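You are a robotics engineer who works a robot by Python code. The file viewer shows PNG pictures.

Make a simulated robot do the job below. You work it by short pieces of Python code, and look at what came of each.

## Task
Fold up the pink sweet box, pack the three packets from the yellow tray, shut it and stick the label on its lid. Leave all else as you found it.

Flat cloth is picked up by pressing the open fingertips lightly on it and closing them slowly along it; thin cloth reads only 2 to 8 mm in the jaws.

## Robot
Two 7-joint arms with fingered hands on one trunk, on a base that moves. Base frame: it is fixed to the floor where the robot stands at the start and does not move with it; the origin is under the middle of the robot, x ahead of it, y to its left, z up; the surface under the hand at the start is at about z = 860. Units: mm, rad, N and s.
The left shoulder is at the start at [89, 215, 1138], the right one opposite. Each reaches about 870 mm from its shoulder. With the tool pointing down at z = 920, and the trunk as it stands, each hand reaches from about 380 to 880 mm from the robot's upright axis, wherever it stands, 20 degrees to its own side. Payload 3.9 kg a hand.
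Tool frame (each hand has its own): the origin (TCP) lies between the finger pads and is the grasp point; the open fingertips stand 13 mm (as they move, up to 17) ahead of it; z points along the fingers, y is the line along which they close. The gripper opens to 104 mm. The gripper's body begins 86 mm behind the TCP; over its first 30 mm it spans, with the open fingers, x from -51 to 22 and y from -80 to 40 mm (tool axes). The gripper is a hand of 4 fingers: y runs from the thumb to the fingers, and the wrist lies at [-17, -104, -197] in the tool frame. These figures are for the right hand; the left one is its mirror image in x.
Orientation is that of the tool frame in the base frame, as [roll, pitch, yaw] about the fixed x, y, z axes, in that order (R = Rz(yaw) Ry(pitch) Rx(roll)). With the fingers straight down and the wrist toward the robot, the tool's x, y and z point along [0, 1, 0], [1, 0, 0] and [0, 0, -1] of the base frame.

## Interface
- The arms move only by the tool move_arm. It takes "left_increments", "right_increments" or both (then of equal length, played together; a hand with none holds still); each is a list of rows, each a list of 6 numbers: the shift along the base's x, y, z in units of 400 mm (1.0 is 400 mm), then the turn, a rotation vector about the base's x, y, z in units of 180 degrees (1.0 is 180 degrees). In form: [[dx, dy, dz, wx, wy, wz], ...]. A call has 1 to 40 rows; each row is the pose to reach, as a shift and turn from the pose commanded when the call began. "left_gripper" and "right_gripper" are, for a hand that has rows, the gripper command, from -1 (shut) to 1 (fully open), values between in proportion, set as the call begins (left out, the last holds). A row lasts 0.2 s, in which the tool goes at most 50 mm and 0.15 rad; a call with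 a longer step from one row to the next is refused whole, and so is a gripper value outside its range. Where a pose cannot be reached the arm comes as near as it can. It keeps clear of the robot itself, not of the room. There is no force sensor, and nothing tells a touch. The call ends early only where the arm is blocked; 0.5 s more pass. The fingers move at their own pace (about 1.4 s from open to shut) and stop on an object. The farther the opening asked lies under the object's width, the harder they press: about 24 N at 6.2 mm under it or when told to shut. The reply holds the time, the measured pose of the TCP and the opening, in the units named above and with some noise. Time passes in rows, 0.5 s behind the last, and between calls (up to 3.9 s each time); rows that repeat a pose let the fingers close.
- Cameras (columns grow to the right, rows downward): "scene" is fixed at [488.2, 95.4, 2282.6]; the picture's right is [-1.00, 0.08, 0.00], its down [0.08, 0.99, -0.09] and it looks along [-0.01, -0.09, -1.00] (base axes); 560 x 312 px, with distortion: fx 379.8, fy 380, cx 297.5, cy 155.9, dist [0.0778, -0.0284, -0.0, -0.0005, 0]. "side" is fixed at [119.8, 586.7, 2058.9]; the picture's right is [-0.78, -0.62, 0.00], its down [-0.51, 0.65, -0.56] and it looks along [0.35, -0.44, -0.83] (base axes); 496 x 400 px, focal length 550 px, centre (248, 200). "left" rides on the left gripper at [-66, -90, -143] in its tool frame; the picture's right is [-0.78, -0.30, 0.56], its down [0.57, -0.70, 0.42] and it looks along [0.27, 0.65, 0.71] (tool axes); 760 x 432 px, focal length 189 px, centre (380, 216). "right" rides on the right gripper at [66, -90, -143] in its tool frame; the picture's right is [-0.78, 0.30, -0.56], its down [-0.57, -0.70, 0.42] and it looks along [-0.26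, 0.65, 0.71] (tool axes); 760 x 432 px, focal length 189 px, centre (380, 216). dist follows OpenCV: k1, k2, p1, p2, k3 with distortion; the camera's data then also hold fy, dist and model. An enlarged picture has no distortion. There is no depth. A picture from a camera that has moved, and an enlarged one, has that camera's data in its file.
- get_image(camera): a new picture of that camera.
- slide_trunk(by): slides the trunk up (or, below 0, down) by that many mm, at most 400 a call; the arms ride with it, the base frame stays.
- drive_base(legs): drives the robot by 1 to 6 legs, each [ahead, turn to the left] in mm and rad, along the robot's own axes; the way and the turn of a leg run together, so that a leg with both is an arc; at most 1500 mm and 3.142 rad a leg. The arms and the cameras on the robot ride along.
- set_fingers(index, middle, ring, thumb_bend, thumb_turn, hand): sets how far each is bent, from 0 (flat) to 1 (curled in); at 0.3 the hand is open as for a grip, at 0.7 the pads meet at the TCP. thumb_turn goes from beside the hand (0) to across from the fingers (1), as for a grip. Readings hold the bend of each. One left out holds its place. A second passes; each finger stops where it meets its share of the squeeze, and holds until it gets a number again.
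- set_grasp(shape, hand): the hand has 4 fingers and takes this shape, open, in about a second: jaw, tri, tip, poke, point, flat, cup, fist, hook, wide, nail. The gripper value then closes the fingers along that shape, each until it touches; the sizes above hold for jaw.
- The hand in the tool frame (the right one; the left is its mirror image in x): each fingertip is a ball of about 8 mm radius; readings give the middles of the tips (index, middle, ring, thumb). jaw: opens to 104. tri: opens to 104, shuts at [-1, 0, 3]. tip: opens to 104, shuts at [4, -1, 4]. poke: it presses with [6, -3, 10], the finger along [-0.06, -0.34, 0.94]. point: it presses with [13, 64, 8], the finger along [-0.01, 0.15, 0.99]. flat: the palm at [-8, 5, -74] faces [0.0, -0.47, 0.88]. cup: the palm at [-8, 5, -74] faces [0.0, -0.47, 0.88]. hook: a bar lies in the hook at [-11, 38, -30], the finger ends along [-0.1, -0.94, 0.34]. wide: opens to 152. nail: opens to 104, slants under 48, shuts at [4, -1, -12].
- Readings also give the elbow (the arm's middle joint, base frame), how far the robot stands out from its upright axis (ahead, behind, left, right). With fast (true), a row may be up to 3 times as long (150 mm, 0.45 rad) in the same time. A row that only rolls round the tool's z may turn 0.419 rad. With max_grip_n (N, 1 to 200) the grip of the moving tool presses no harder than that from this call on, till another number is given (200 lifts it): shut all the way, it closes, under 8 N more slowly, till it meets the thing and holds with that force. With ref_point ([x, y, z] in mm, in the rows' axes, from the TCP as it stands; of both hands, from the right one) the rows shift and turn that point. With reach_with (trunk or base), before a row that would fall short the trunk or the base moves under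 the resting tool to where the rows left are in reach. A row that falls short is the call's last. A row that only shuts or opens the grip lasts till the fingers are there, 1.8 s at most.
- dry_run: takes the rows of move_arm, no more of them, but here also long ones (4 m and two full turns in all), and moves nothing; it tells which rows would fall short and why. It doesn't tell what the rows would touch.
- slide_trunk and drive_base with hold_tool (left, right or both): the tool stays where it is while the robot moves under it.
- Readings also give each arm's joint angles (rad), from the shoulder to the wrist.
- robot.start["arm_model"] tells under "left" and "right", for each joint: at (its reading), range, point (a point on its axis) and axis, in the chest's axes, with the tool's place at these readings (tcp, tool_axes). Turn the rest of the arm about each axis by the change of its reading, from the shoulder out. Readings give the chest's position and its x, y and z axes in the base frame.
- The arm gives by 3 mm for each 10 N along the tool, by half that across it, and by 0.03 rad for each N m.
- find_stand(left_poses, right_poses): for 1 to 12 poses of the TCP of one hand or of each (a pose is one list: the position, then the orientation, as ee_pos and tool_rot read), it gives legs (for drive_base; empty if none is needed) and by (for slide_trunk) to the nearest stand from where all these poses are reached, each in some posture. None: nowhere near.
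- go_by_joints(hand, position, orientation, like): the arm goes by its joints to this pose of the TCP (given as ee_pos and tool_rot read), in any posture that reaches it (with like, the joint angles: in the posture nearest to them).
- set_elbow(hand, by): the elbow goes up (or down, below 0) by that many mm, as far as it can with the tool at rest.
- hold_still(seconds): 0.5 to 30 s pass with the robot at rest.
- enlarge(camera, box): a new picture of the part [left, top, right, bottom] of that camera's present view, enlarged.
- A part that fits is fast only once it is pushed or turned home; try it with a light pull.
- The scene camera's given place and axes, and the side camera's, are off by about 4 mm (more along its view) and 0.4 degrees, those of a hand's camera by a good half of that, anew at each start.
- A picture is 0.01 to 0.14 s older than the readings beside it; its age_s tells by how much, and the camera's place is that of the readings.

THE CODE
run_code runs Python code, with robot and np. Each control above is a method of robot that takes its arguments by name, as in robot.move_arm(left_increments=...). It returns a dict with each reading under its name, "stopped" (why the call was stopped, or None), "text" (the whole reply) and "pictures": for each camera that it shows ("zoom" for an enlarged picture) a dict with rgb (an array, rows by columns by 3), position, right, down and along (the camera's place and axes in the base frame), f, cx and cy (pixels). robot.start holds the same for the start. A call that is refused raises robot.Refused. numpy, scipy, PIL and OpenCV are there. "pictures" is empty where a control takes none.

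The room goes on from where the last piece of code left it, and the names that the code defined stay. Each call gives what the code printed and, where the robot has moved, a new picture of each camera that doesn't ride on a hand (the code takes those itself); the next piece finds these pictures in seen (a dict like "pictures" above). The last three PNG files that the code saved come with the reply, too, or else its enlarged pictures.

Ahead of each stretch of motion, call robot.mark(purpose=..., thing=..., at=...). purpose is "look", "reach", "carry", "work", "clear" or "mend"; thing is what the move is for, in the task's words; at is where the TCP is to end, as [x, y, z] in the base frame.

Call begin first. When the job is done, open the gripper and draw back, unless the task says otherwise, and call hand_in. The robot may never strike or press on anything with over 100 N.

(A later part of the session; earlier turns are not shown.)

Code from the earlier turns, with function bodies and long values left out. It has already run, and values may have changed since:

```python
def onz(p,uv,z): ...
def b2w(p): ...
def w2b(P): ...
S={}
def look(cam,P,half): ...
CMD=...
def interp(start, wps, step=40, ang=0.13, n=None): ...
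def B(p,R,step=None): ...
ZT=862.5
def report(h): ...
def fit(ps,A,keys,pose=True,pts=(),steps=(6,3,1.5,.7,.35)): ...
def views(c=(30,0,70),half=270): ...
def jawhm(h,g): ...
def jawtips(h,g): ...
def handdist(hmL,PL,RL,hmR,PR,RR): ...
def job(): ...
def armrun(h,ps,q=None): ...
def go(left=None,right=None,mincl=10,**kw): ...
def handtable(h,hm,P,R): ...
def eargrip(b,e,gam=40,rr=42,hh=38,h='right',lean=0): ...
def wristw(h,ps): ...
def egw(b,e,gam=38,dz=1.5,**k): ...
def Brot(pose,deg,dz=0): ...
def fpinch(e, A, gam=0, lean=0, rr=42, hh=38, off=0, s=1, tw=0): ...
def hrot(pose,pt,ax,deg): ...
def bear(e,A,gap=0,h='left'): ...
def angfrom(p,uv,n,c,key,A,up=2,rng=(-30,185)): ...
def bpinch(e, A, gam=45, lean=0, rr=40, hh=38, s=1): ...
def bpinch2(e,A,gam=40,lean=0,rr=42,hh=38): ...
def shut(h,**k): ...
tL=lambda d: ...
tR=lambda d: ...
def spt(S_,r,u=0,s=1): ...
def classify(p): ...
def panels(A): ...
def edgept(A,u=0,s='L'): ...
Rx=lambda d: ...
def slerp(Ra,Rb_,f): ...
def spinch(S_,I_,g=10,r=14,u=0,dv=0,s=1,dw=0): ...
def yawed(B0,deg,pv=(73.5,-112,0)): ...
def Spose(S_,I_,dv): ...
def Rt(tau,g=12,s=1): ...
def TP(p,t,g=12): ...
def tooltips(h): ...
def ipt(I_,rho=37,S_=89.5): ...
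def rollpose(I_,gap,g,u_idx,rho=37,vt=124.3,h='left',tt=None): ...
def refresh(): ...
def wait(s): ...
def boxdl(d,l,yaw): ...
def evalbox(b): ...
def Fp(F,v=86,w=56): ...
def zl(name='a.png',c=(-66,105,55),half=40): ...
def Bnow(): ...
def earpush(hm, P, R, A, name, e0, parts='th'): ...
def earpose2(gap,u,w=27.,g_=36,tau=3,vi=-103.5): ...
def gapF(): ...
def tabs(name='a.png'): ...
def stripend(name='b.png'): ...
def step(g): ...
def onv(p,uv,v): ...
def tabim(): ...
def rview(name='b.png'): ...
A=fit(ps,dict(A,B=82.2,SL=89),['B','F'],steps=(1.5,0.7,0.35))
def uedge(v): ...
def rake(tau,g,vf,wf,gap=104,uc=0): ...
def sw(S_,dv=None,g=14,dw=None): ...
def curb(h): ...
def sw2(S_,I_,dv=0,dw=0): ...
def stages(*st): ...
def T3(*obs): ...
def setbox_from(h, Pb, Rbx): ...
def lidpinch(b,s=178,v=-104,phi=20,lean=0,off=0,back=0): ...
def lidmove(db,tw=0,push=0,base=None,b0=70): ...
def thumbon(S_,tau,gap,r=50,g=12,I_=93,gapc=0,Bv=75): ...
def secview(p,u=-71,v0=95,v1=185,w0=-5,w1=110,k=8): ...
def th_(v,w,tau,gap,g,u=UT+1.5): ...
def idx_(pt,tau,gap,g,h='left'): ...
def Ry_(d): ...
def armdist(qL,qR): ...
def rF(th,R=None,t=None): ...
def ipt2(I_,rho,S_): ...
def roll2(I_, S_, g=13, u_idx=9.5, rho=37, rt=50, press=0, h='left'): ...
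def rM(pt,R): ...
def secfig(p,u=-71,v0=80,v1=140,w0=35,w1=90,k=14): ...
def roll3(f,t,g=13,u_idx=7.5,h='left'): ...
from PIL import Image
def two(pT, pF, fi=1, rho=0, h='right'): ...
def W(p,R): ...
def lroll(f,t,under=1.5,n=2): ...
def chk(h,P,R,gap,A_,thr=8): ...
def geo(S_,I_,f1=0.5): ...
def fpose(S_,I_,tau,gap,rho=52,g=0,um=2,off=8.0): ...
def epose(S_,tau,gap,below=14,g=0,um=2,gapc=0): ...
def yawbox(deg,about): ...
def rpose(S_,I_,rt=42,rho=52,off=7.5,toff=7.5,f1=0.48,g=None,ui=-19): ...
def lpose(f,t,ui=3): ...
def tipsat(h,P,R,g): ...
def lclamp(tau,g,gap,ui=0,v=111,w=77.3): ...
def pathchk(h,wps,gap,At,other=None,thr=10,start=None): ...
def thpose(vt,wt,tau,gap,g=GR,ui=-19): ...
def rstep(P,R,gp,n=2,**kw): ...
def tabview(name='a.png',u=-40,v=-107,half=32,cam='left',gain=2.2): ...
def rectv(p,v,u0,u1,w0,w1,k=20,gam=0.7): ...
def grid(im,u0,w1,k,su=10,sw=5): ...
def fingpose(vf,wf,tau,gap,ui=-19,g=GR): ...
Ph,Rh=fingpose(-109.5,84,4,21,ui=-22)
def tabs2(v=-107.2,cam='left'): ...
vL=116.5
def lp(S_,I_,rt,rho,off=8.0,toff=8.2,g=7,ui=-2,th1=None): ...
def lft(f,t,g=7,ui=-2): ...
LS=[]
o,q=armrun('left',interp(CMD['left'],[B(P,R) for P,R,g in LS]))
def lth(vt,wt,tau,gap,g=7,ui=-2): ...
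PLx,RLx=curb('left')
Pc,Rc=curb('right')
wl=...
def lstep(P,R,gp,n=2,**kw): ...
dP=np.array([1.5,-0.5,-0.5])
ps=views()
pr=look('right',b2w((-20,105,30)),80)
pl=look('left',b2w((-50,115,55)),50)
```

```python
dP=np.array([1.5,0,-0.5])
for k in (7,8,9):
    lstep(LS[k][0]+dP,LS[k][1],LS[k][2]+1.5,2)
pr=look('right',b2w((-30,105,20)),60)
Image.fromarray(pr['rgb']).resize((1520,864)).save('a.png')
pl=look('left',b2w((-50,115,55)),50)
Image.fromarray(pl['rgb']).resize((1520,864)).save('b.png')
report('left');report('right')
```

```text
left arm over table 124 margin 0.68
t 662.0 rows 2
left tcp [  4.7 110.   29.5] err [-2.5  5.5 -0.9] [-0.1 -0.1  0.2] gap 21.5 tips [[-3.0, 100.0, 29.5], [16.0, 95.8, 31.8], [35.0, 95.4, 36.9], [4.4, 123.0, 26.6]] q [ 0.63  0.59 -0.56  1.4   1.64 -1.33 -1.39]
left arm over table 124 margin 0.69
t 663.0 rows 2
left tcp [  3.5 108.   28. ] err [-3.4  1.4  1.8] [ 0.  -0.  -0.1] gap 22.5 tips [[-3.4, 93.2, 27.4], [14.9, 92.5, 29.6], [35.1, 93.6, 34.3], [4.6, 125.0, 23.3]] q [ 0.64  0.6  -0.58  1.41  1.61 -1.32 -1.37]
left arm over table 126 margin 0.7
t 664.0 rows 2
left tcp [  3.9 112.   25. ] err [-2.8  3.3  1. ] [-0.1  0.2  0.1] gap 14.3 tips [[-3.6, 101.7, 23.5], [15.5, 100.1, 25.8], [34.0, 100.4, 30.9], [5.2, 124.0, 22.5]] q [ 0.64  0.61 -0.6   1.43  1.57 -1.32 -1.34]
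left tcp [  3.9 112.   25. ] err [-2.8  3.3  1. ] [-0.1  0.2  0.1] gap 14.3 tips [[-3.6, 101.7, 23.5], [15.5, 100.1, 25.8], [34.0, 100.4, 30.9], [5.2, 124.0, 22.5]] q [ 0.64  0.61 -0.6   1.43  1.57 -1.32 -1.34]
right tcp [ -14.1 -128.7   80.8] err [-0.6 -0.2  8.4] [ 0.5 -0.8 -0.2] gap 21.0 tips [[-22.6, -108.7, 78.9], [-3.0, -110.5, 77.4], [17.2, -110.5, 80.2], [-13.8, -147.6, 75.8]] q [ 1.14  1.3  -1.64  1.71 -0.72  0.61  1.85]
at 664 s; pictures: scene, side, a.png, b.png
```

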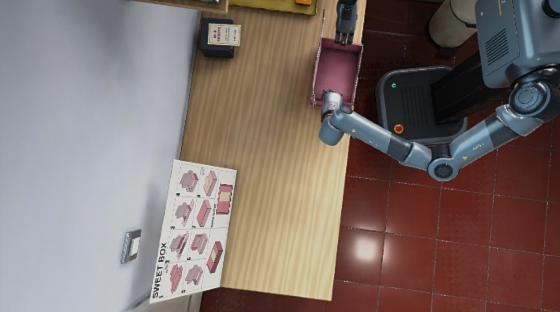

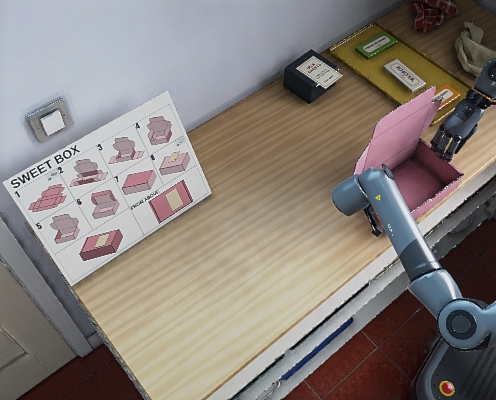

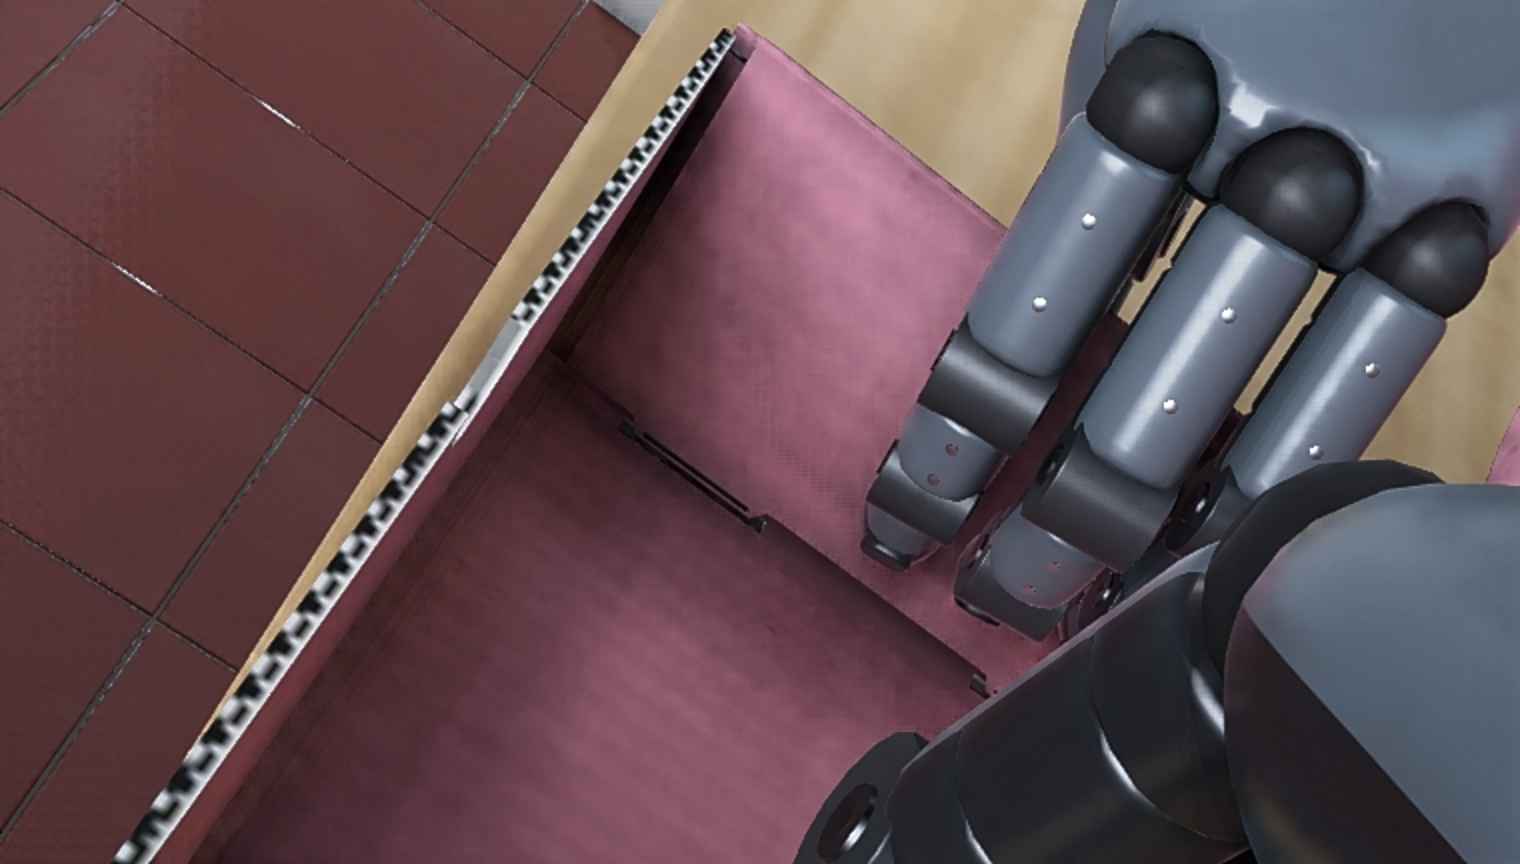

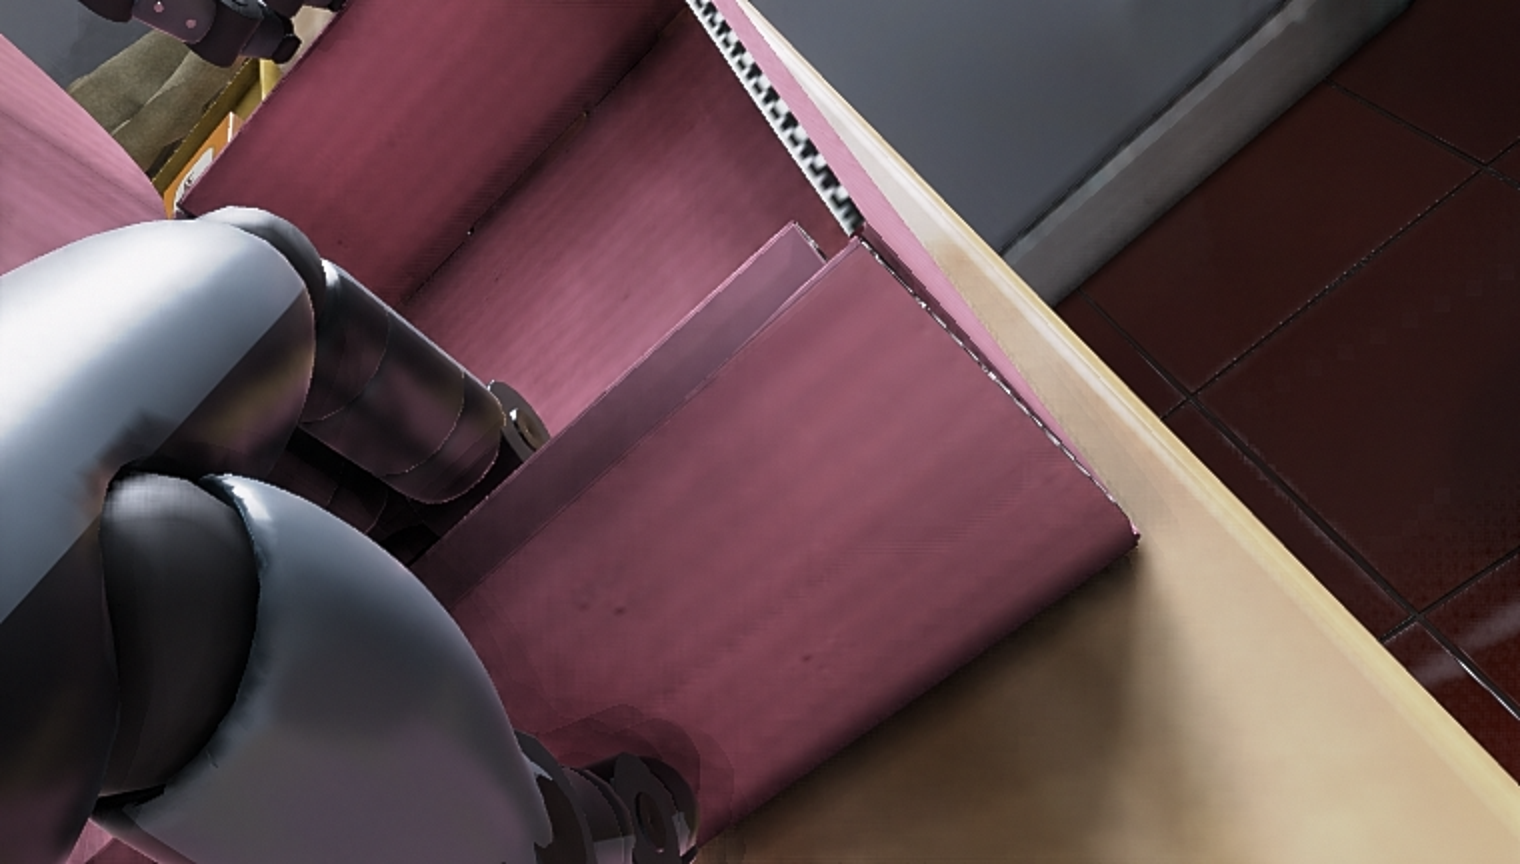

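```python
Pc,Rc=curb('left'); print(Pc)
Rf=Rt(4,7,1)
go(left=[B(np.array([6.5,112.8,23.0]),Rf,3)],lg=11,hold=1)
report('left')
def tabsL(v=108.8,cam='right',back=False):
    a=look(cam,b2w((-40,v,4)),20)
    o=[grid(rectv(a,v,-80,-10,-6,10),-80,10,20)]
    if back:
        b=look(cam,b2w((40,v,4)),20); o.append(grid(rectv(b,v,5,75,-6,10),5,10,20))
    return np.vstack(o)
tl1=tabsL()
go(left=[B(np.array([6.5,112.8,17.5]),Rf,2)],hold=1)
tl2=tabsL()
Image.fromarray(np.vstack([tl1,tl2])).save('a.png')
pl=look('left',b2w((-50,115,55)),50)
Image.fromarray(pl['rgb']).resize((1520,864)).save('b.png')
report('left');report('right')
```

```text
[  6.72 108.74  24.02]
left arm over table 131 margin 0.71
t 665.9 rows 3
left tcp [  4.3 113.2  24.2] err [-2.2  0.4  1.2] [-0.4  0.  -0.1] gap 11.9 tips [[-3.4, 101.7, 21.0], [16.1, 100.5, 24.0], [34.3, 101.1, 29.4], [5.4, 125.5, 21.2]] q [ 0.67  0.63 -0.65  1.46  1.53 -1.3  -1.3 ]
left tcp [  4.3 113.2  24.2] err [-2.2  0.4  1.2] [-0.4  0.  -0.1] gap 11.9 tips [[-3.4, 101.7, 21.0], [16.1, 100.5, 24.0], [34.3, 101.1, 29.4], [5.4, 125.5, 21.2]] q [ 0.67  0.63 -0.65  1.46  1.53 -1.3  -1.3 ]
left arm over table 129 margin 0.72
t 667.1 rows 4
left tcp [  5.  112.5  16.8] err [-1.5 -0.3 -0.7] [-0.4  0.  -0.1] gap 11.5 tips [[-1.8, 100.2, 13.2], [16.1, 100.1, 15.5], [35.0, 100.4, 22.0], [5.5, 124.9, 13.7]] q [ 0.66  0.62 -0.66  1.44  1.53 -1.29 -1.31]
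left tcp [  5.  112.5  16.8] err [-1.5 -0.3 -0.7] [-0.4  0.  -0.1] gap 11.5 tips [[-1.8, 100.2, 13.2], [16.1, 100.1, 15.5], [35.0, 100.4, 22.0], [5.5, 124.9, 13.7]] q [ 0.66  0.62 -0.66  1.44  1.53 -1.29 -1.31]
right tcp [ -13.7 -129.1   82.1] err [-0.1 -0.6  9.7] [ 0.5 -0.8 -0.2] gap 21.1 tips [[-22.1, -109.2, 80.3], [-2.4, -110.1, 79.3], [17.7, -111.0, 81.6], [-13.4, -148.1, 77.2]] q [ 1.14  1.3  -1.64  1.71 -0.72  0.61  1.85]
at 667 s; pictures: scene, side, a.png, b.png
```

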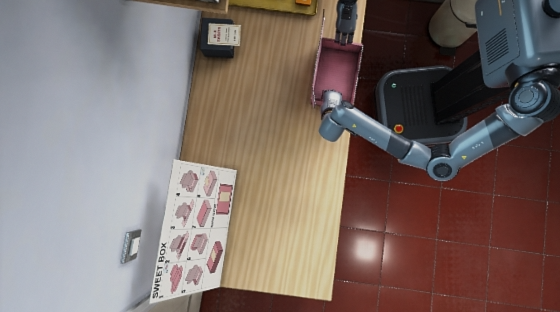

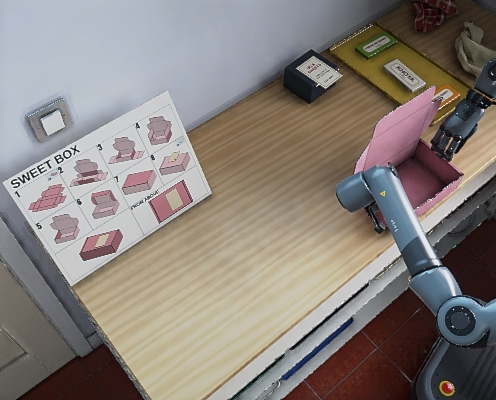

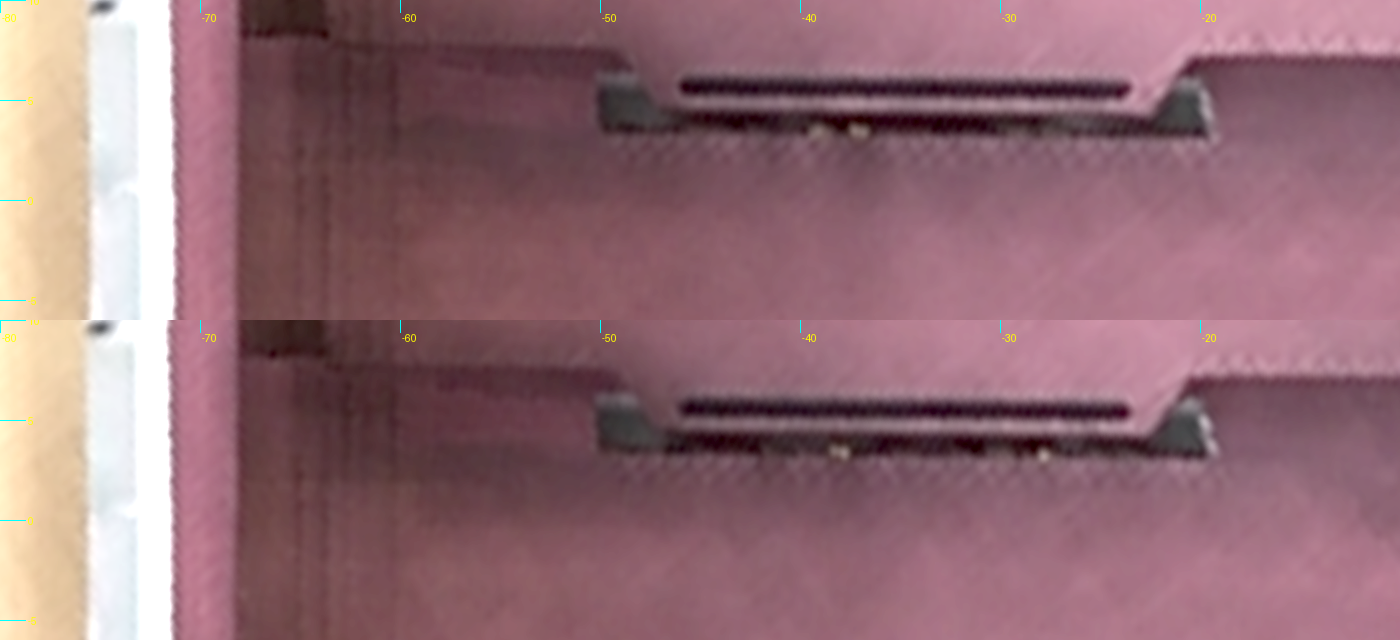

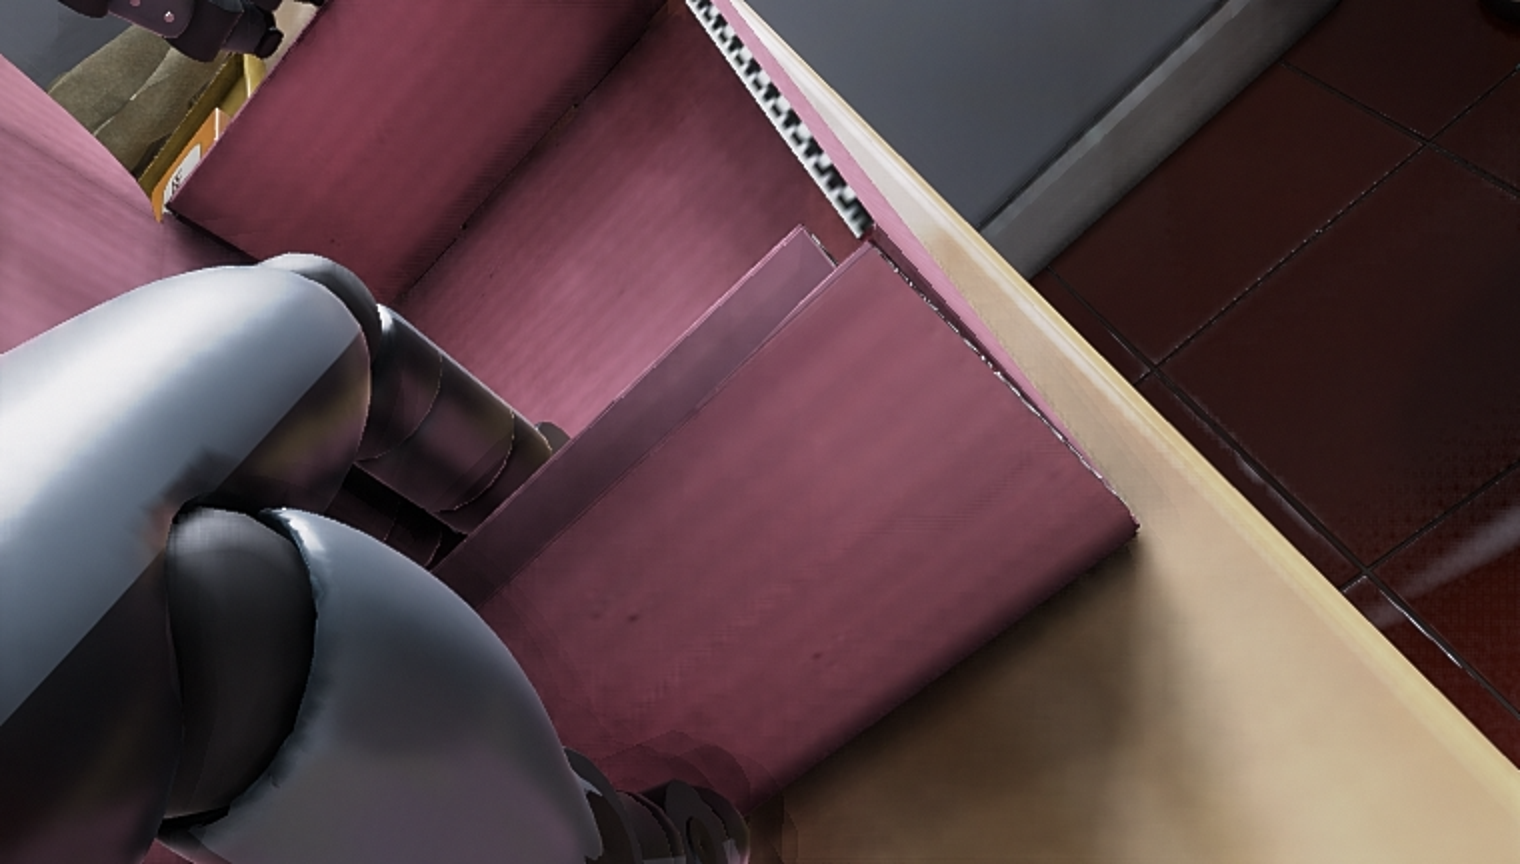

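```python
from scipy.spatial.transform import Rotation as Rot
A.update({'SL':90,'IL':180,'F':90,'B':89})
PLx,RLx=curb('left'); hmLx=jawhm('left',11)
R0_=np.array([[0,1,0],[1,0,0],[0,0,-1.]])
def rpress(u,v,w,psi,al,be,gap,fi=0):
    R=Rot.from_euler('y',-al,degrees=True).as_matrix()@Rot.from_euler('x',be,degrees=True).as_matrix()@Rot.from_euler('z',psi,degrees=True).as_matrix()@R0_
    t=jawtips('right',gap)[fi]
    return np.array([u,v,w])-R@t,R
res=[]
for u in (-52,-58):
 for psi in (0,15,30,45):
  for al in (10,18,26):
   for be in (0,8,16):
    for gap in (30,):
        P,R=rpress(u,111.7,79,psi,al,be,gap)
        hd=handdist(hmLx,PLx,RLx,jawhm('right',gap),P,R)
        c=chk('right',P+[0,115-vL,0],R,gap,A,4)
        c={k:v for k,v in c.items() if not k.startswith('index3')}
        if hd[0]>=6 and not c:
            o,q=armrun('right',interp(CMD['right'],[B(np.array([-15,-110,170.]),Rh),B(np.array([-45,-20,160.]),slerp(Rh,R,0.55)),B(P+[-10,-20,40],R),B(P,R)]))
            res.append((round(R[2,1],2),u,psi,al,be,gap,hd,o[-1],min(x[1] for x in o),armdist(np.array(S['left_joint angles']),q),np.round(R[:,2],2).tolist()))
for r_ in sorted(res,key=lambda x:x[0])[:25]: print(r_)
```

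```text
(np.float64(0.17), -52, 0, 10, 0, 30, (8, 'palm', 'index2'), (681, np.float64(0.37), 0), np.float64(0.04), 84, [0.17, 0.0, -0.98])
(np.float64(0.17), -52, 0, 10, 8, 30, (8, 'palm', 'index2'), (669, np.float64(0.39), 0), np.float64(0.05), 108, [0.17, 0.14, -0.98])
(np.float64(0.17), -52, 0, 10, 16, 30, (7, 'index1', 'middle2'), (655, np.float64(0.46), 0), np.float64(0.14), 133, [0.17, 0.28, -0.95])
(np.float64(0.17), -58, 0, 10, 0, 30, (14, 'palm', 'index1'), (681, np.float64(0.36), 0), np.float64(0.04), 87, [0.17, 0.0, -0.98])
(np.float64(0.17), -58, 0, 10, 8, 30, (14, 'palm', 'index2'), (669, np.float64(0.37), 0), np.float64(0.05), 111, [0.17, 0.14, -0.98])
(np.float64(0.17), -58, 0, 10, 16, 30, (13, 'index1', 'middle2'), (655, np.float64(0.45), 0), np.float64(0.14), 134, [0.17, 0.28, -0.95])
(np.float64(0.17), -58, 15, 10, 0, 30, (7, 'index1', 'ring2'), (678, np.float64(0.5), 0), np.float64(0.06), 112, [0.17, 0.0, -0.98])
(np.float64(0.2), -58, 15, 10, 8, 30, (7, 'index1', 'ring2'), (664, np.float64(0.56), 0), np.float64(0.07), 136, [0.17, 0.14, -0.98])
(np.float64(0.24), -58, 15, 10, 16, 30, (7, 'index1', 'ring2'), (646, np.float64(0.54), 0), np.float64(0.17), 158, [0.17, 0.28, -0.95])
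(np.float64(0.3), -58, 15, 18, 0, 30, (10, 'index1', 'ring2'), (652, np.float64(0.39), 0), np.float64(0.06), 119, [0.31, 0.0, -0.95])
(np.float64(0.31), -52, 0, 18, 0, 30, (12, 'index1', 'middle2'), (652, np.float64(0.25), 0), np.float64(0.08), 91, [0.31, 0.0, -0.95])
(np.float64(0.31), -52, 0, 18, 8, 30, (11, 'index1', 'middle2'), (639, np.float64(0.3), 0), np.float64(0.09), 116, [0.31, 0.14, -0.94])
(np.float64(0.31), -52, 0, 18, 16, 30, (10, 'index1', 'middle2'), (627, np.float64(0.43), 0), np.float64(0.18), 140, [0.3, 0.28, -0.91])
(np.float64(0.31), -58, 0, 18, 0, 30, (18, 'index1', 'middle2'), (652, np.float64(0.24), 0), np.float64(0.08), 93, [0.31, 0.0, -0.95])
(np.float64(0.31), -58, 0, 18, 8, 30, (17, 'index1', 'middle2'), (639, np.float64(0.29), 0), np.float64(0.09), 118, [0.31, 0.14, -0.94])
(np.float64(0.31), -58, 0, 18, 16, 30, (16, 'index1', 'middle2'), (627, np.float64(0.42), 0), np.float64(0.18), 143, [0.3, 0.28, -0.91])
(np.float64(0.33), -58, 15, 18, 8, 30, (9, 'index1', 'ring2'), (637, np.float64(0.47), 0), np.float64(0.12), 143, [0.31, 0.14, -0.94])
(np.float64(0.37), -58, 15, 18, 16, 30, (9, 'index1', 'ring2'), (620, np.float64(0.59), 0), np.float64(0.21), 167, [0.3, 0.28, -0.91])
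(np.float64(0.38), -58, 30, 26, 0, 30, (6, 'palm', 'ring2'), (628, np.float64(0.48), 0), np.float64(0.07), 147, [0.44, 0.0, -0.9])
(np.float64(0.42), -52, 15, 26, 0, 30, (8, 'index1', 'ring2'), (621, np.float64(0.31), 0), np.float64(0.04), 125, [0.44, 0.0, -0.9])
(np.float64(0.42), -58, 15, 26, 0, 30, (14, 'index1', 'ring2'), (621, np.float64(0.29), 0), np.float64(0.04), 127, [0.44, 0.0, -0.9])
(np.float64(0.44), -52, 0, 26, 0, 30, (14, 'index1', 'middle2'), (615, np.float64(0.16), 0), np.float64(0.06), 100, [0.44, 0.0, -0.9])
(np.float64(0.44), -52, 0, 26, 8, 30, (13, 'index1', 'middle2'), (606, np.float64(0.31), 0), np.float64(0.15), 125, [0.43, 0.14, -0.89])
(np.float64(0.44), -52, 0, 26, 16, 30, (12, 'index1', 'middle2'), (596, np.float64(0.47), 0), np.float64(0.19), 150, [0.42, 0.28, -0.86])
(np.float64(0.44), -58, 0, 26, 0, 30, (20, 'index1', 'middle2'), (615, np.float64(0.15), 0), np.float64(0.04), 102, [0.44, 0.0, -0.9])
at 667 s; pictures: none, as the robot has not moved
```

```python
Pq,Rq=rpress(-56,111.7,79,8,15,12,30)
print(Pq.round(1),tipsat('right',Pq,Rq,30),handdist(hmLx,PLx,RLx,jawhm('right',30),Pq,Rq))
Pc,Rc=curb('right')
for u1,f1,u2,f2,w in [(-5,0.15,-25,0.5,120),(0,0.05,-10,0.35,115),(5,0.1,0,0.4,110),(5,0.3,-5,0.7,110),(5,0.0,5,0.2,110)]:
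    wps=[B(Pc+[2,3,28],Rc,14),B(np.array([u1,-75,w]),slerp(Rc,Rq,f1),35),B(np.array([u2,-10,w]),slerp(Rc,Rq,f2),35),B(Pq+[-4,-45,32],slerp(Rc,Rq,0.92),35),B(Pq+[-1,-4,12],Rq,25),B(Pq+[0,0,5],Rq,25)]
    o,q=armrun('right',interp(CMD['right'],wps)); print(u1,f1,u2,f2,[float(x[1]) for x in o])
wps=[B(Pc+[2,3,28],Rc,14),B(np.array([5,-75,110.]),slerp(Rc,Rq,0.1),35),B(np.array([0,-10,110.]),slerp(Rc,Rq,0.4),35),B(Pq+[-4,-45,32],slerp(Rc,Rq,0.92),35),B(Pq+[-1,-4,12],Rq,25),B(Pq+[0,0,5],Rq,25)]
pathchk('right',wps,30,A,(hmLx,PLx,RLx),thr=12)
```

```text
[-77.3  99.4  75.2] [[-56.0, 111.7, 79.0], [-52.6, 92.9, 75.8], [-49.4, 72.2, 75.9], [-99.1, 96.7, 65.9]] (11, 'index1', 'middle2')
-5 0.15 -25 0.5 [0.82, 0.81, 0.8, 0.77, 0.74, 0.55, 0.4, 0.26, 0.36, 0.34, 0.3, 0.3, 0.32, 0.36, 0.46, 0.44, 0.46]
0 0.05 -10 0.35 [0.82, 0.81, 0.8, 0.82, 0.84, 0.75, 0.6, 0.49, 0.34, 0.31, 0.41, 0.35, 0.33, 0.32, 0.33, 0.36, 0.46, 0.44, 0.45]
5 0.1 0 0.4 [0.82, 0.81, 0.8, 0.81, 0.83, 0.7, 0.56, 0.44, 0.32, 0.37, 0.4, 0.35, 0.33, 0.33, 0.36, 0.46, 0.44, 0.46]
5 0.3 -5 0.7 [0.82, 0.81, 0.8, 0.77, 0.74, 0.7, 0.56, 0.39, 0.31, 0.41, 0.39, 0.37, 0.33, 0.33, 0.36, 0.46, 0.44, 0.46]
5 0.0 5 0.2 [0.82, 0.81, 0.8, 0.85, 0.91, 0.85, 0.71, 0.58, 0.46, 0.31, 0.37, 0.39, 0.35, 0.33, 0.33, 0.36, 0.46, 0.44, 0.46]
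0 [ -13. -127.   82.] {'index3-eFR': 10.3, 'ring3-eBR': 11.5, 'index3-SR': 6.1, 'middle3-SR': 4.9, 'ring3-SR': 6.1, 'index3-stR': 2.0, 'middle3-stR': 0.4, 'ring3-stR': 2.1, 'index3-IR': 2.0, 'middle3-IR': 0.4, 'ring3-IR': 2.1} (155, 'ring1', 'middle1')
1 [ -12. -126.   91.] {'index3-stR': 11.2, 'middle3-stR': 9.6, 'ring3-stR': 11.3, 'index3-IR': 11.2, 'middle3-IR': 9.6, 'ring3-IR': 11.3} (155, 'ring1', 'middle1')
2 [ -12. -125.  100.] {} (155, 'ring1', 'middle1')
3 [  -3. -100.  105.] {} (134, 'middle1', 'middle1')
4 [  5. -75. 110.] {} (109, 'index2', 'middle1')
5 [  4. -59. 110.] {} (93, 'index2', 'middle1')
6 [  2. -42. 110.] {} (78, 'index2', 'middle1')
7 [  1. -26. 110.] {} (63, 'index2', 'middle1')
8 [  0. -10. 110.] {} (49, 'index2', 'middle1')
9 [-14.   1. 110.] {} (41, 'index2', 'middle1')
10 [-27.  11. 109.] {} (36, 'index2', 'middle1')
11 [-41.  22. 109.] {} (29, 'index3', 'index1')
12 [-54.  33. 108.] {} (25, 'index3', 'index1')
13 [-68.  44. 108.] {} (26, 'index3', 'index1')
14 [-81.  54. 107.] {} (32, 'index3', 'index1')
15 [-80.  75.  97.] {} (21, 'index2', 'palm')
16 [-78.  95.  87.] {} (13, 'middle2', 'palm')
17 [-77.  99.  80.] {'index3-eFL': 9.5, 'index3-SL': 6.0, 'index3-stL': 5.6, 'middle3-stL': 10.1, 'index3-IL': 6.1, 'middle3-IL': 10.1} (11, 'middle2', 'index1')
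at 667 s; pictures: none, as the robot has not moved
```

```python
Pq,Rq=rpress(-55,111.7,79,8,15,12,21)
print(handdist(hmLx,PLx,RLx,jawhm('right',21),Pq,Rq),chk('right',Pq+[0,115-vL,0],Rq,21,A,8))
wps=[B(Pc+[2,3,28],Rc,14),B(np.array([5,-75,110.]),slerp(Rc,Rq,0.1),35),B(np.array([-3,-10,112.]),slerp(Rc,Rq,0.42),35),B(Pq+[-6,-45,32],slerp(Rc,Rq,0.92),35),B(Pq+[-1,-4,13],Rq,25),B(Pq+[0,0,7],Rq,25)]
robot.mark(purpose='reach',thing='pink sweet box, left wall top strip',at=b2w(Pq).round().tolist())
go(right=wps)
report('left')
p=look('right',b2w((-66,112,70)),30)
Image.fromarray(p['rgb']).resize((1520,864)).save('a.png')
secfig(p,u=-71,v0=85,v1=140,w0=50,w1=100,k=16).save('b.png')
pl=look('left',b2w((-55,112,72)),35)
Image.fromarray(pl['rgb']).resize((1520,864)).save('c.png')
ps=views()
r=fit(ps,A,['F','B'],pose=False)
```

```text
(10, 'index1', 'ring2') {'th3-F': 7.1, 'index3-eFL': 4.8, 'index3-SL': 1.8, 'index3-stL': 0.6, 'index3-IL': 0.9}
right arm over table 189 margin 0.29
t 672.0 rows 18
right tcp [-72.4  98.3  83.4] err [-0.3 -2.2 -0.1] [-0.1  0.1 -0.3] gap 21.6 tips [[-54.2, 109.7, 86.5], [-51.6, 90.3, 83.5], [-49.5, 70.2, 83.7], [-89.8, 95.9, 74.6]] q [ 1.66  0.4  -2.06  2.    0.43 -1.38  2.57]
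left tcp [  6.7 114.2  15.4] err [ 0.2  1.4 -2.1] [-0.4  0.2 -0.1] gap 11.5 tips [[-0.6, 101.1, 11.3], [18.3, 100.9, 13.4], [37.6, 100.9, 19.1], [7.6, 128.5, 11.7]] q [ 0.67  0.62 -0.66  1.45  1.53 -1.3  -1.3 ]
{'B': 88.2, 'lid': -1, 'wL': 12, 'wR': 2.0, 'tuck': 0, 'SL': 90, 'SR': 90, 'F': 103.2, 'eFL': 88, 'eFR': 88, 'eBR': 88, 'eBL': 88, 'IL': 180, 'roll': 0, 'pitch': 0.0, 'IR': 180, 'rollL': 0} shift [0. 0. 0.] dth 0.0 edge u -77.8
at 672 s; pictures: scene, side, a.png, b.png, c.png
```

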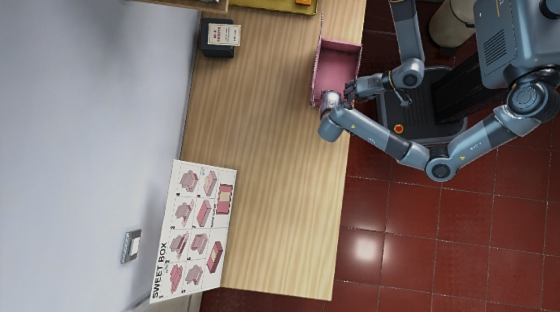

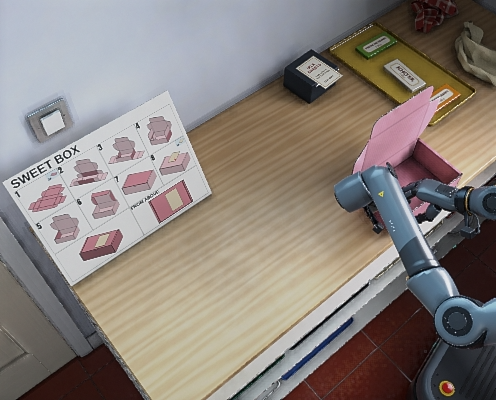

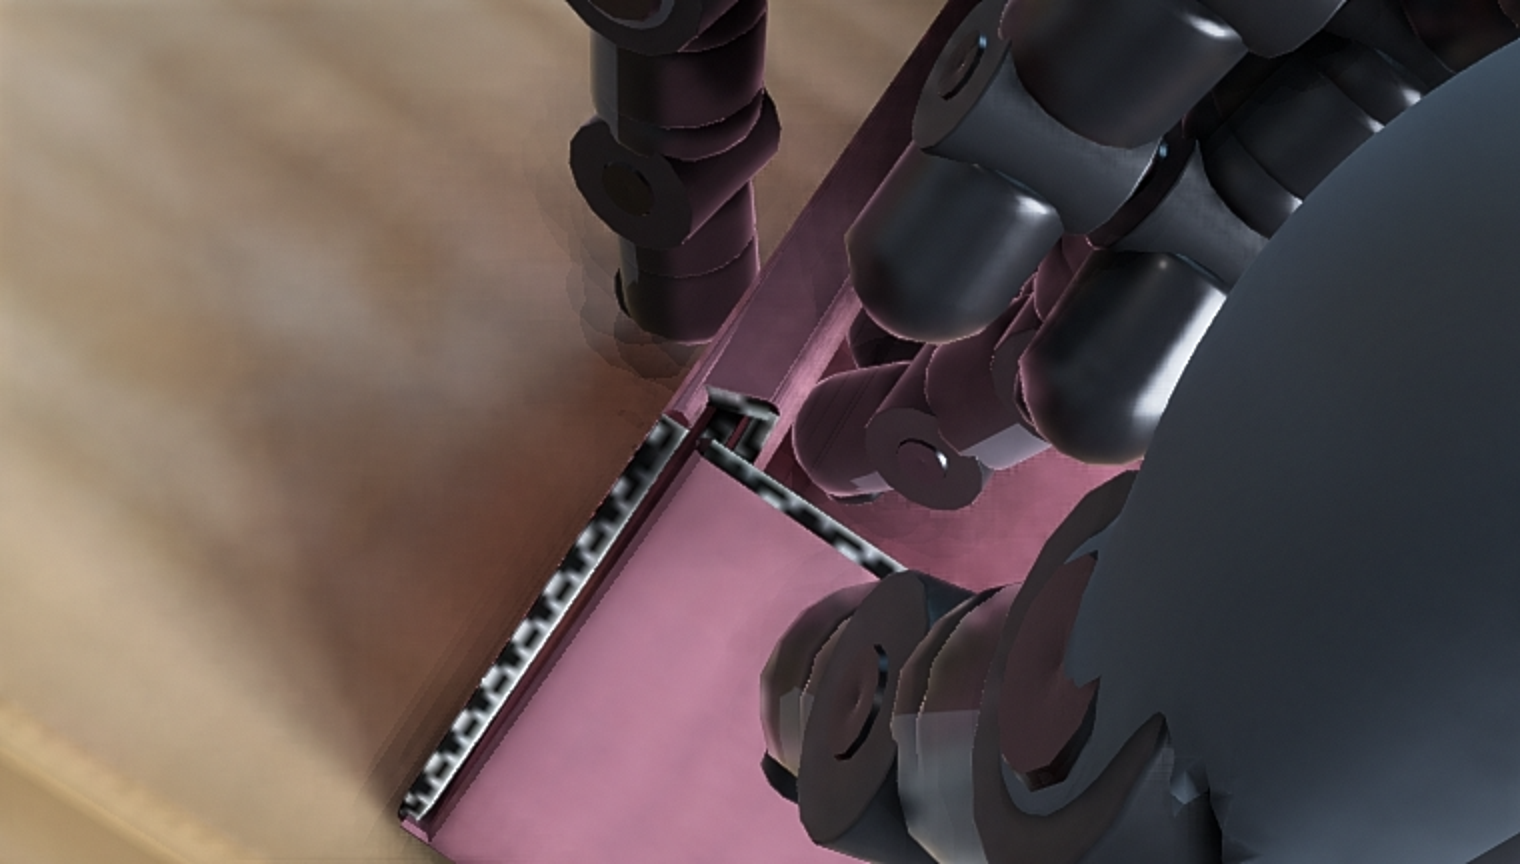

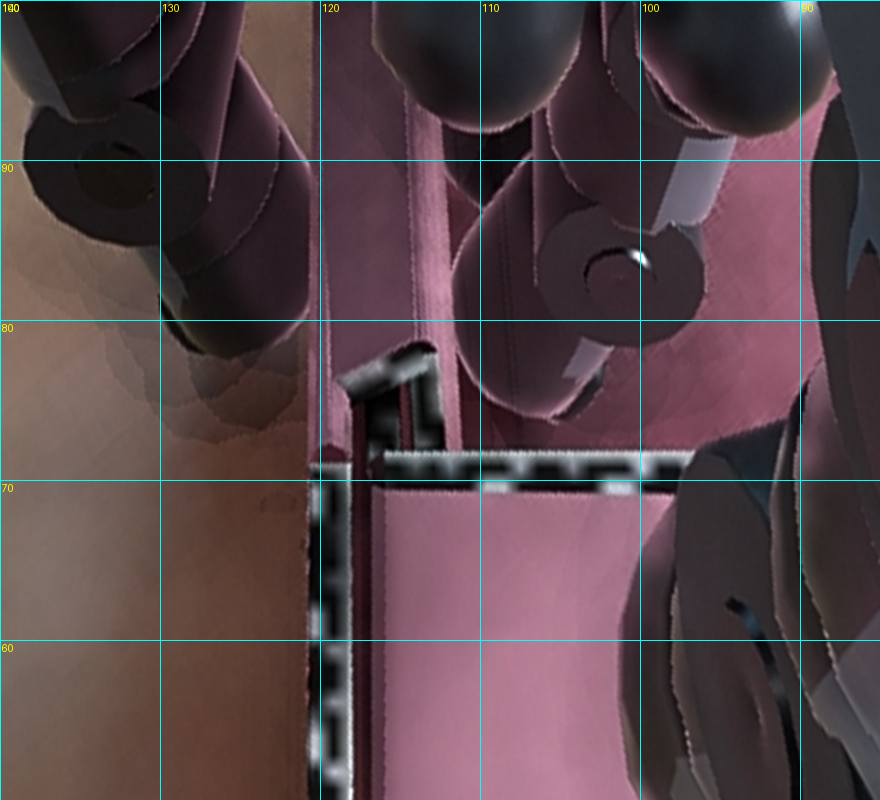

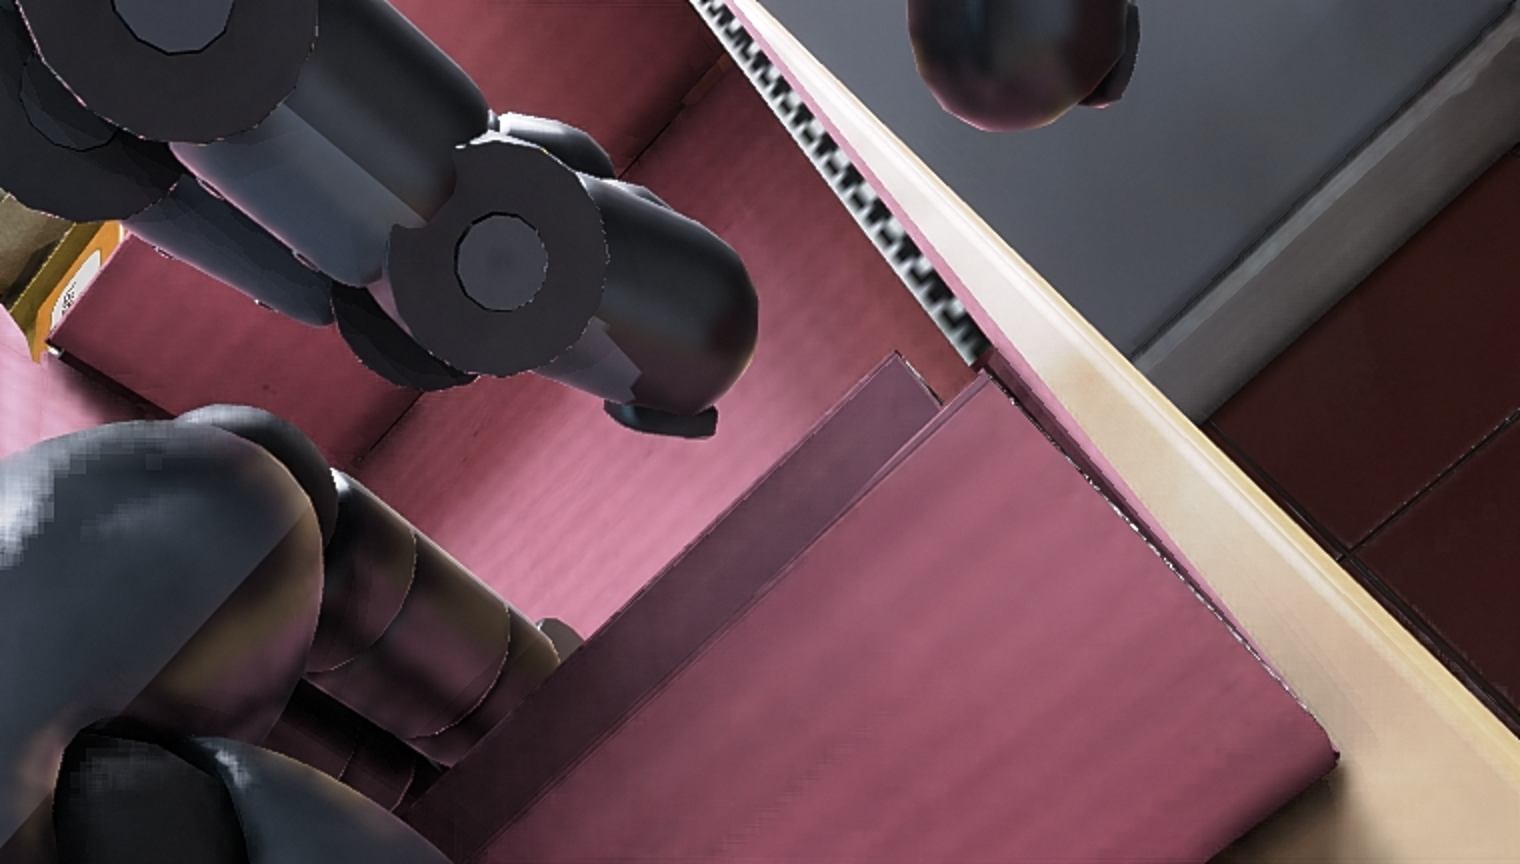

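```python
print(w2b(np.array(p['position'])).round(1))
x=np.clip((p['rgb']/255.)**0.6*1.25,0,1)
im=Image.fromarray((x*255).astype('uint8')).crop((320,110,500,260)).resize((1260,1050),Image.BICUBIC); im.save('a.png')
for name,uv,w in [('wall base front',(410,815),1.3),('wall top front',(675,422),68.5),('strip inner corner',(772,408),72.5),('strip inner far',(845,275),72.5),('panel low 1',(768,468),5.5),('panel low 2',(843,335),5.5)]:
    print(name,w2b(onz(p,np.array(uv)/2,ZT+w)).round(1))
print(S['left_fingertips'],S['left_bend'])
```

```text
[-208.5  120.1  206.3]
wall base front [-66.9 119.1   1.3]
wall top front [-68.5 119.3  68.5]
strip inner corner [-64.8 113.2  72.5]
strip inner far [-44.6 113.9  72.5]
panel low 1 [ -2.2 106.2   5.5]
panel low 2 [ 26.6 106.7   5.5]
[[-7.9, 12.8, 4.2], [11.1, 13.1, 4.4], [31.0, 13.5, 1.0], [0.5, -14.5, 2.7]] [0.66, 0.66, 0.66, 0.66, 1.0]
at 672 s; pictures: a.png
```

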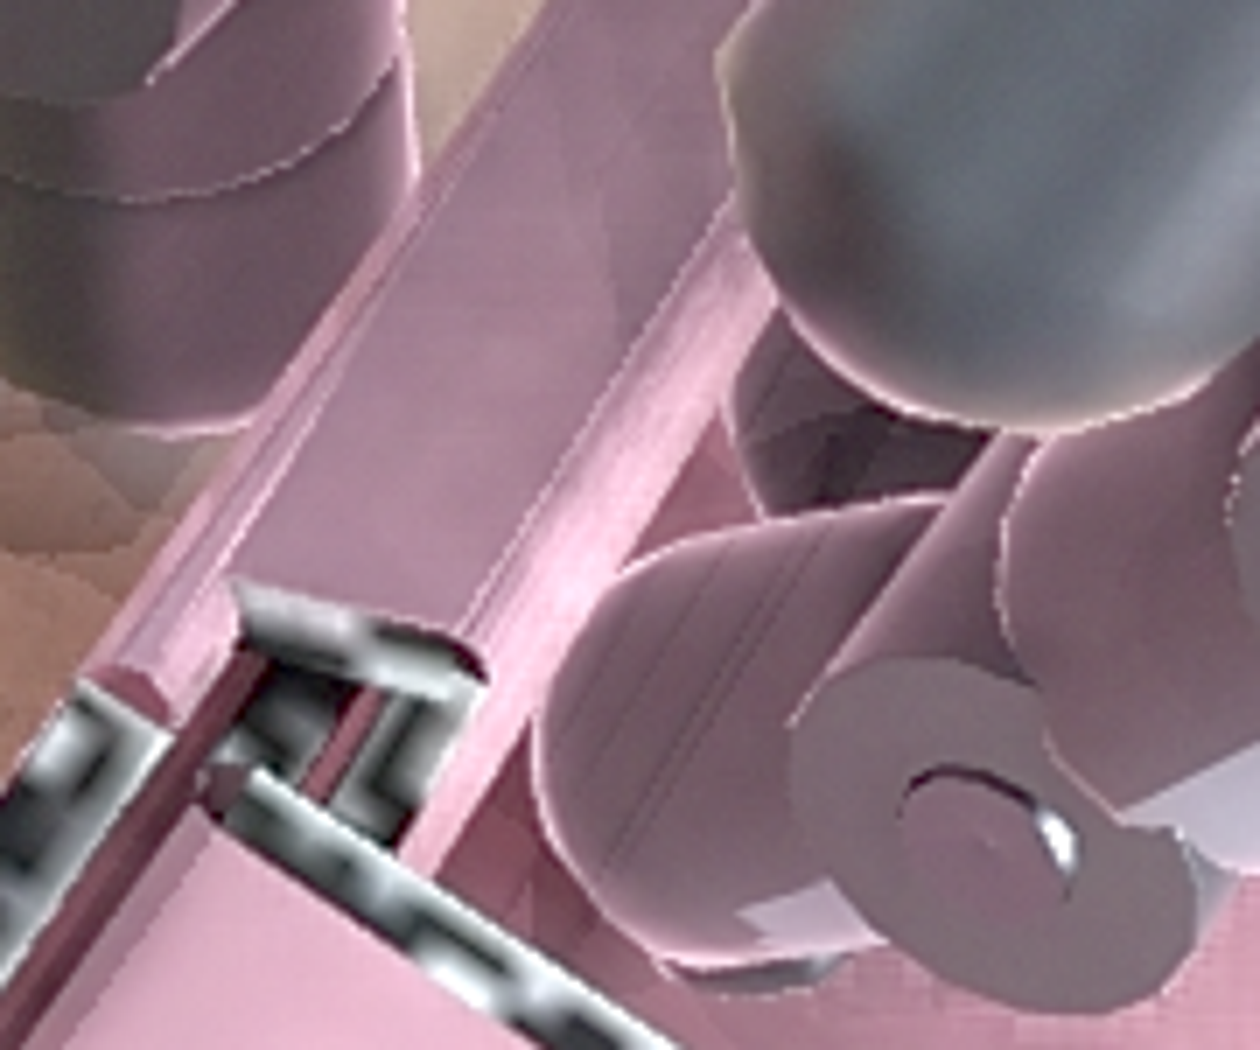

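```python
PLc_,RLc_=curb('left'); Pc,Rc=curb('right')
robot.mark(purpose='work',thing='pink sweet box, left inner wall tabs',at=b2w(Pc+[2,4.5,-8]).round().tolist())
go(left=[B(PLc_+[0,1.9,0.5],RLc_,1)],right=[B(Pc+[3,4.5,-2],Rc,3)],lg=7.2,hold=8)
p=look('right',b2w((-62,114,70)),30)
x=np.clip((p['rgb']/255.)**0.6*1.25,0,1)
Image.fromarray((x*255).astype('uint8')).resize((1520,864),Image.BICUBIC).save('a.png')
secfig(p,u=-66,v0=85,v1=140,w0=50,w1=100,k=16).save('b.png')
report('left');report('right');print(S['left_fingertips'])
```

```text
left arm over table 130 margin 0.72
right arm over table 652 margin 0.52
t 675.2 rows 10
left tcp [  5.3 115.5  18.2] err [-1.2  0.8  0.2] [-0.4  0.2 -0.1] gap 8.1 tips [[-2.8, 103.3, 15.4], [16.7, 103.8, 16.4], [35.0, 106.2, 22.3], [5.6, 126.6, 14.0]] q [ 0.66  0.63 -0.65  1.46  1.53 -1.3  -1.29]
right tcp [-69.8 102.3  79.9] err [-0.7 -2.7 -1.6] [-0.1  0.1 -0.1] gap 21.6 tips [[-51.6, 113.7, 83.0], [-49.0, 94.4, 80.0], [-46.8, 74.2, 80.1], [-87.2, 99.8, 71.1]] q [ 1.65  0.39 -2.05  1.98  0.43 -1.37  2.56]
left tcp [  5.3 115.5  18.2] err [-1.2  0.8  0.2] [-0.4  0.2 -0.1] gap 8.1 tips [[-2.8, 103.3, 15.4], [16.7, 103.8, 16.4], [35.0, 106.2, 22.3], [5.6, 126.6, 14.0]] q [ 0.66  0.63 -0.65  1.46  1.53 -1.3  -1.29]
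right tcp [-69.8 102.3  79.9] err [-0.7 -2.7 -1.6] [-0.1  0.1 -0.1] gap 21.6 tips [[-51.6, 113.7, 83.0], [-49.0, 94.4, 80.0], [-46.8, 74.2, 80.1], [-87.2, 99.8, 71.1]] q [ 1.65  0.39 -2.05  1.98  0.43 -1.37  2.56]
[[-8.4, 11.9, 2.7], [11.0, 11.5, 4.0], [29.9, 9.5, 0.1], [-0.1, -11.4, 3.3]]
at 675 s; pictures: scene, side, a.png, b.png
```

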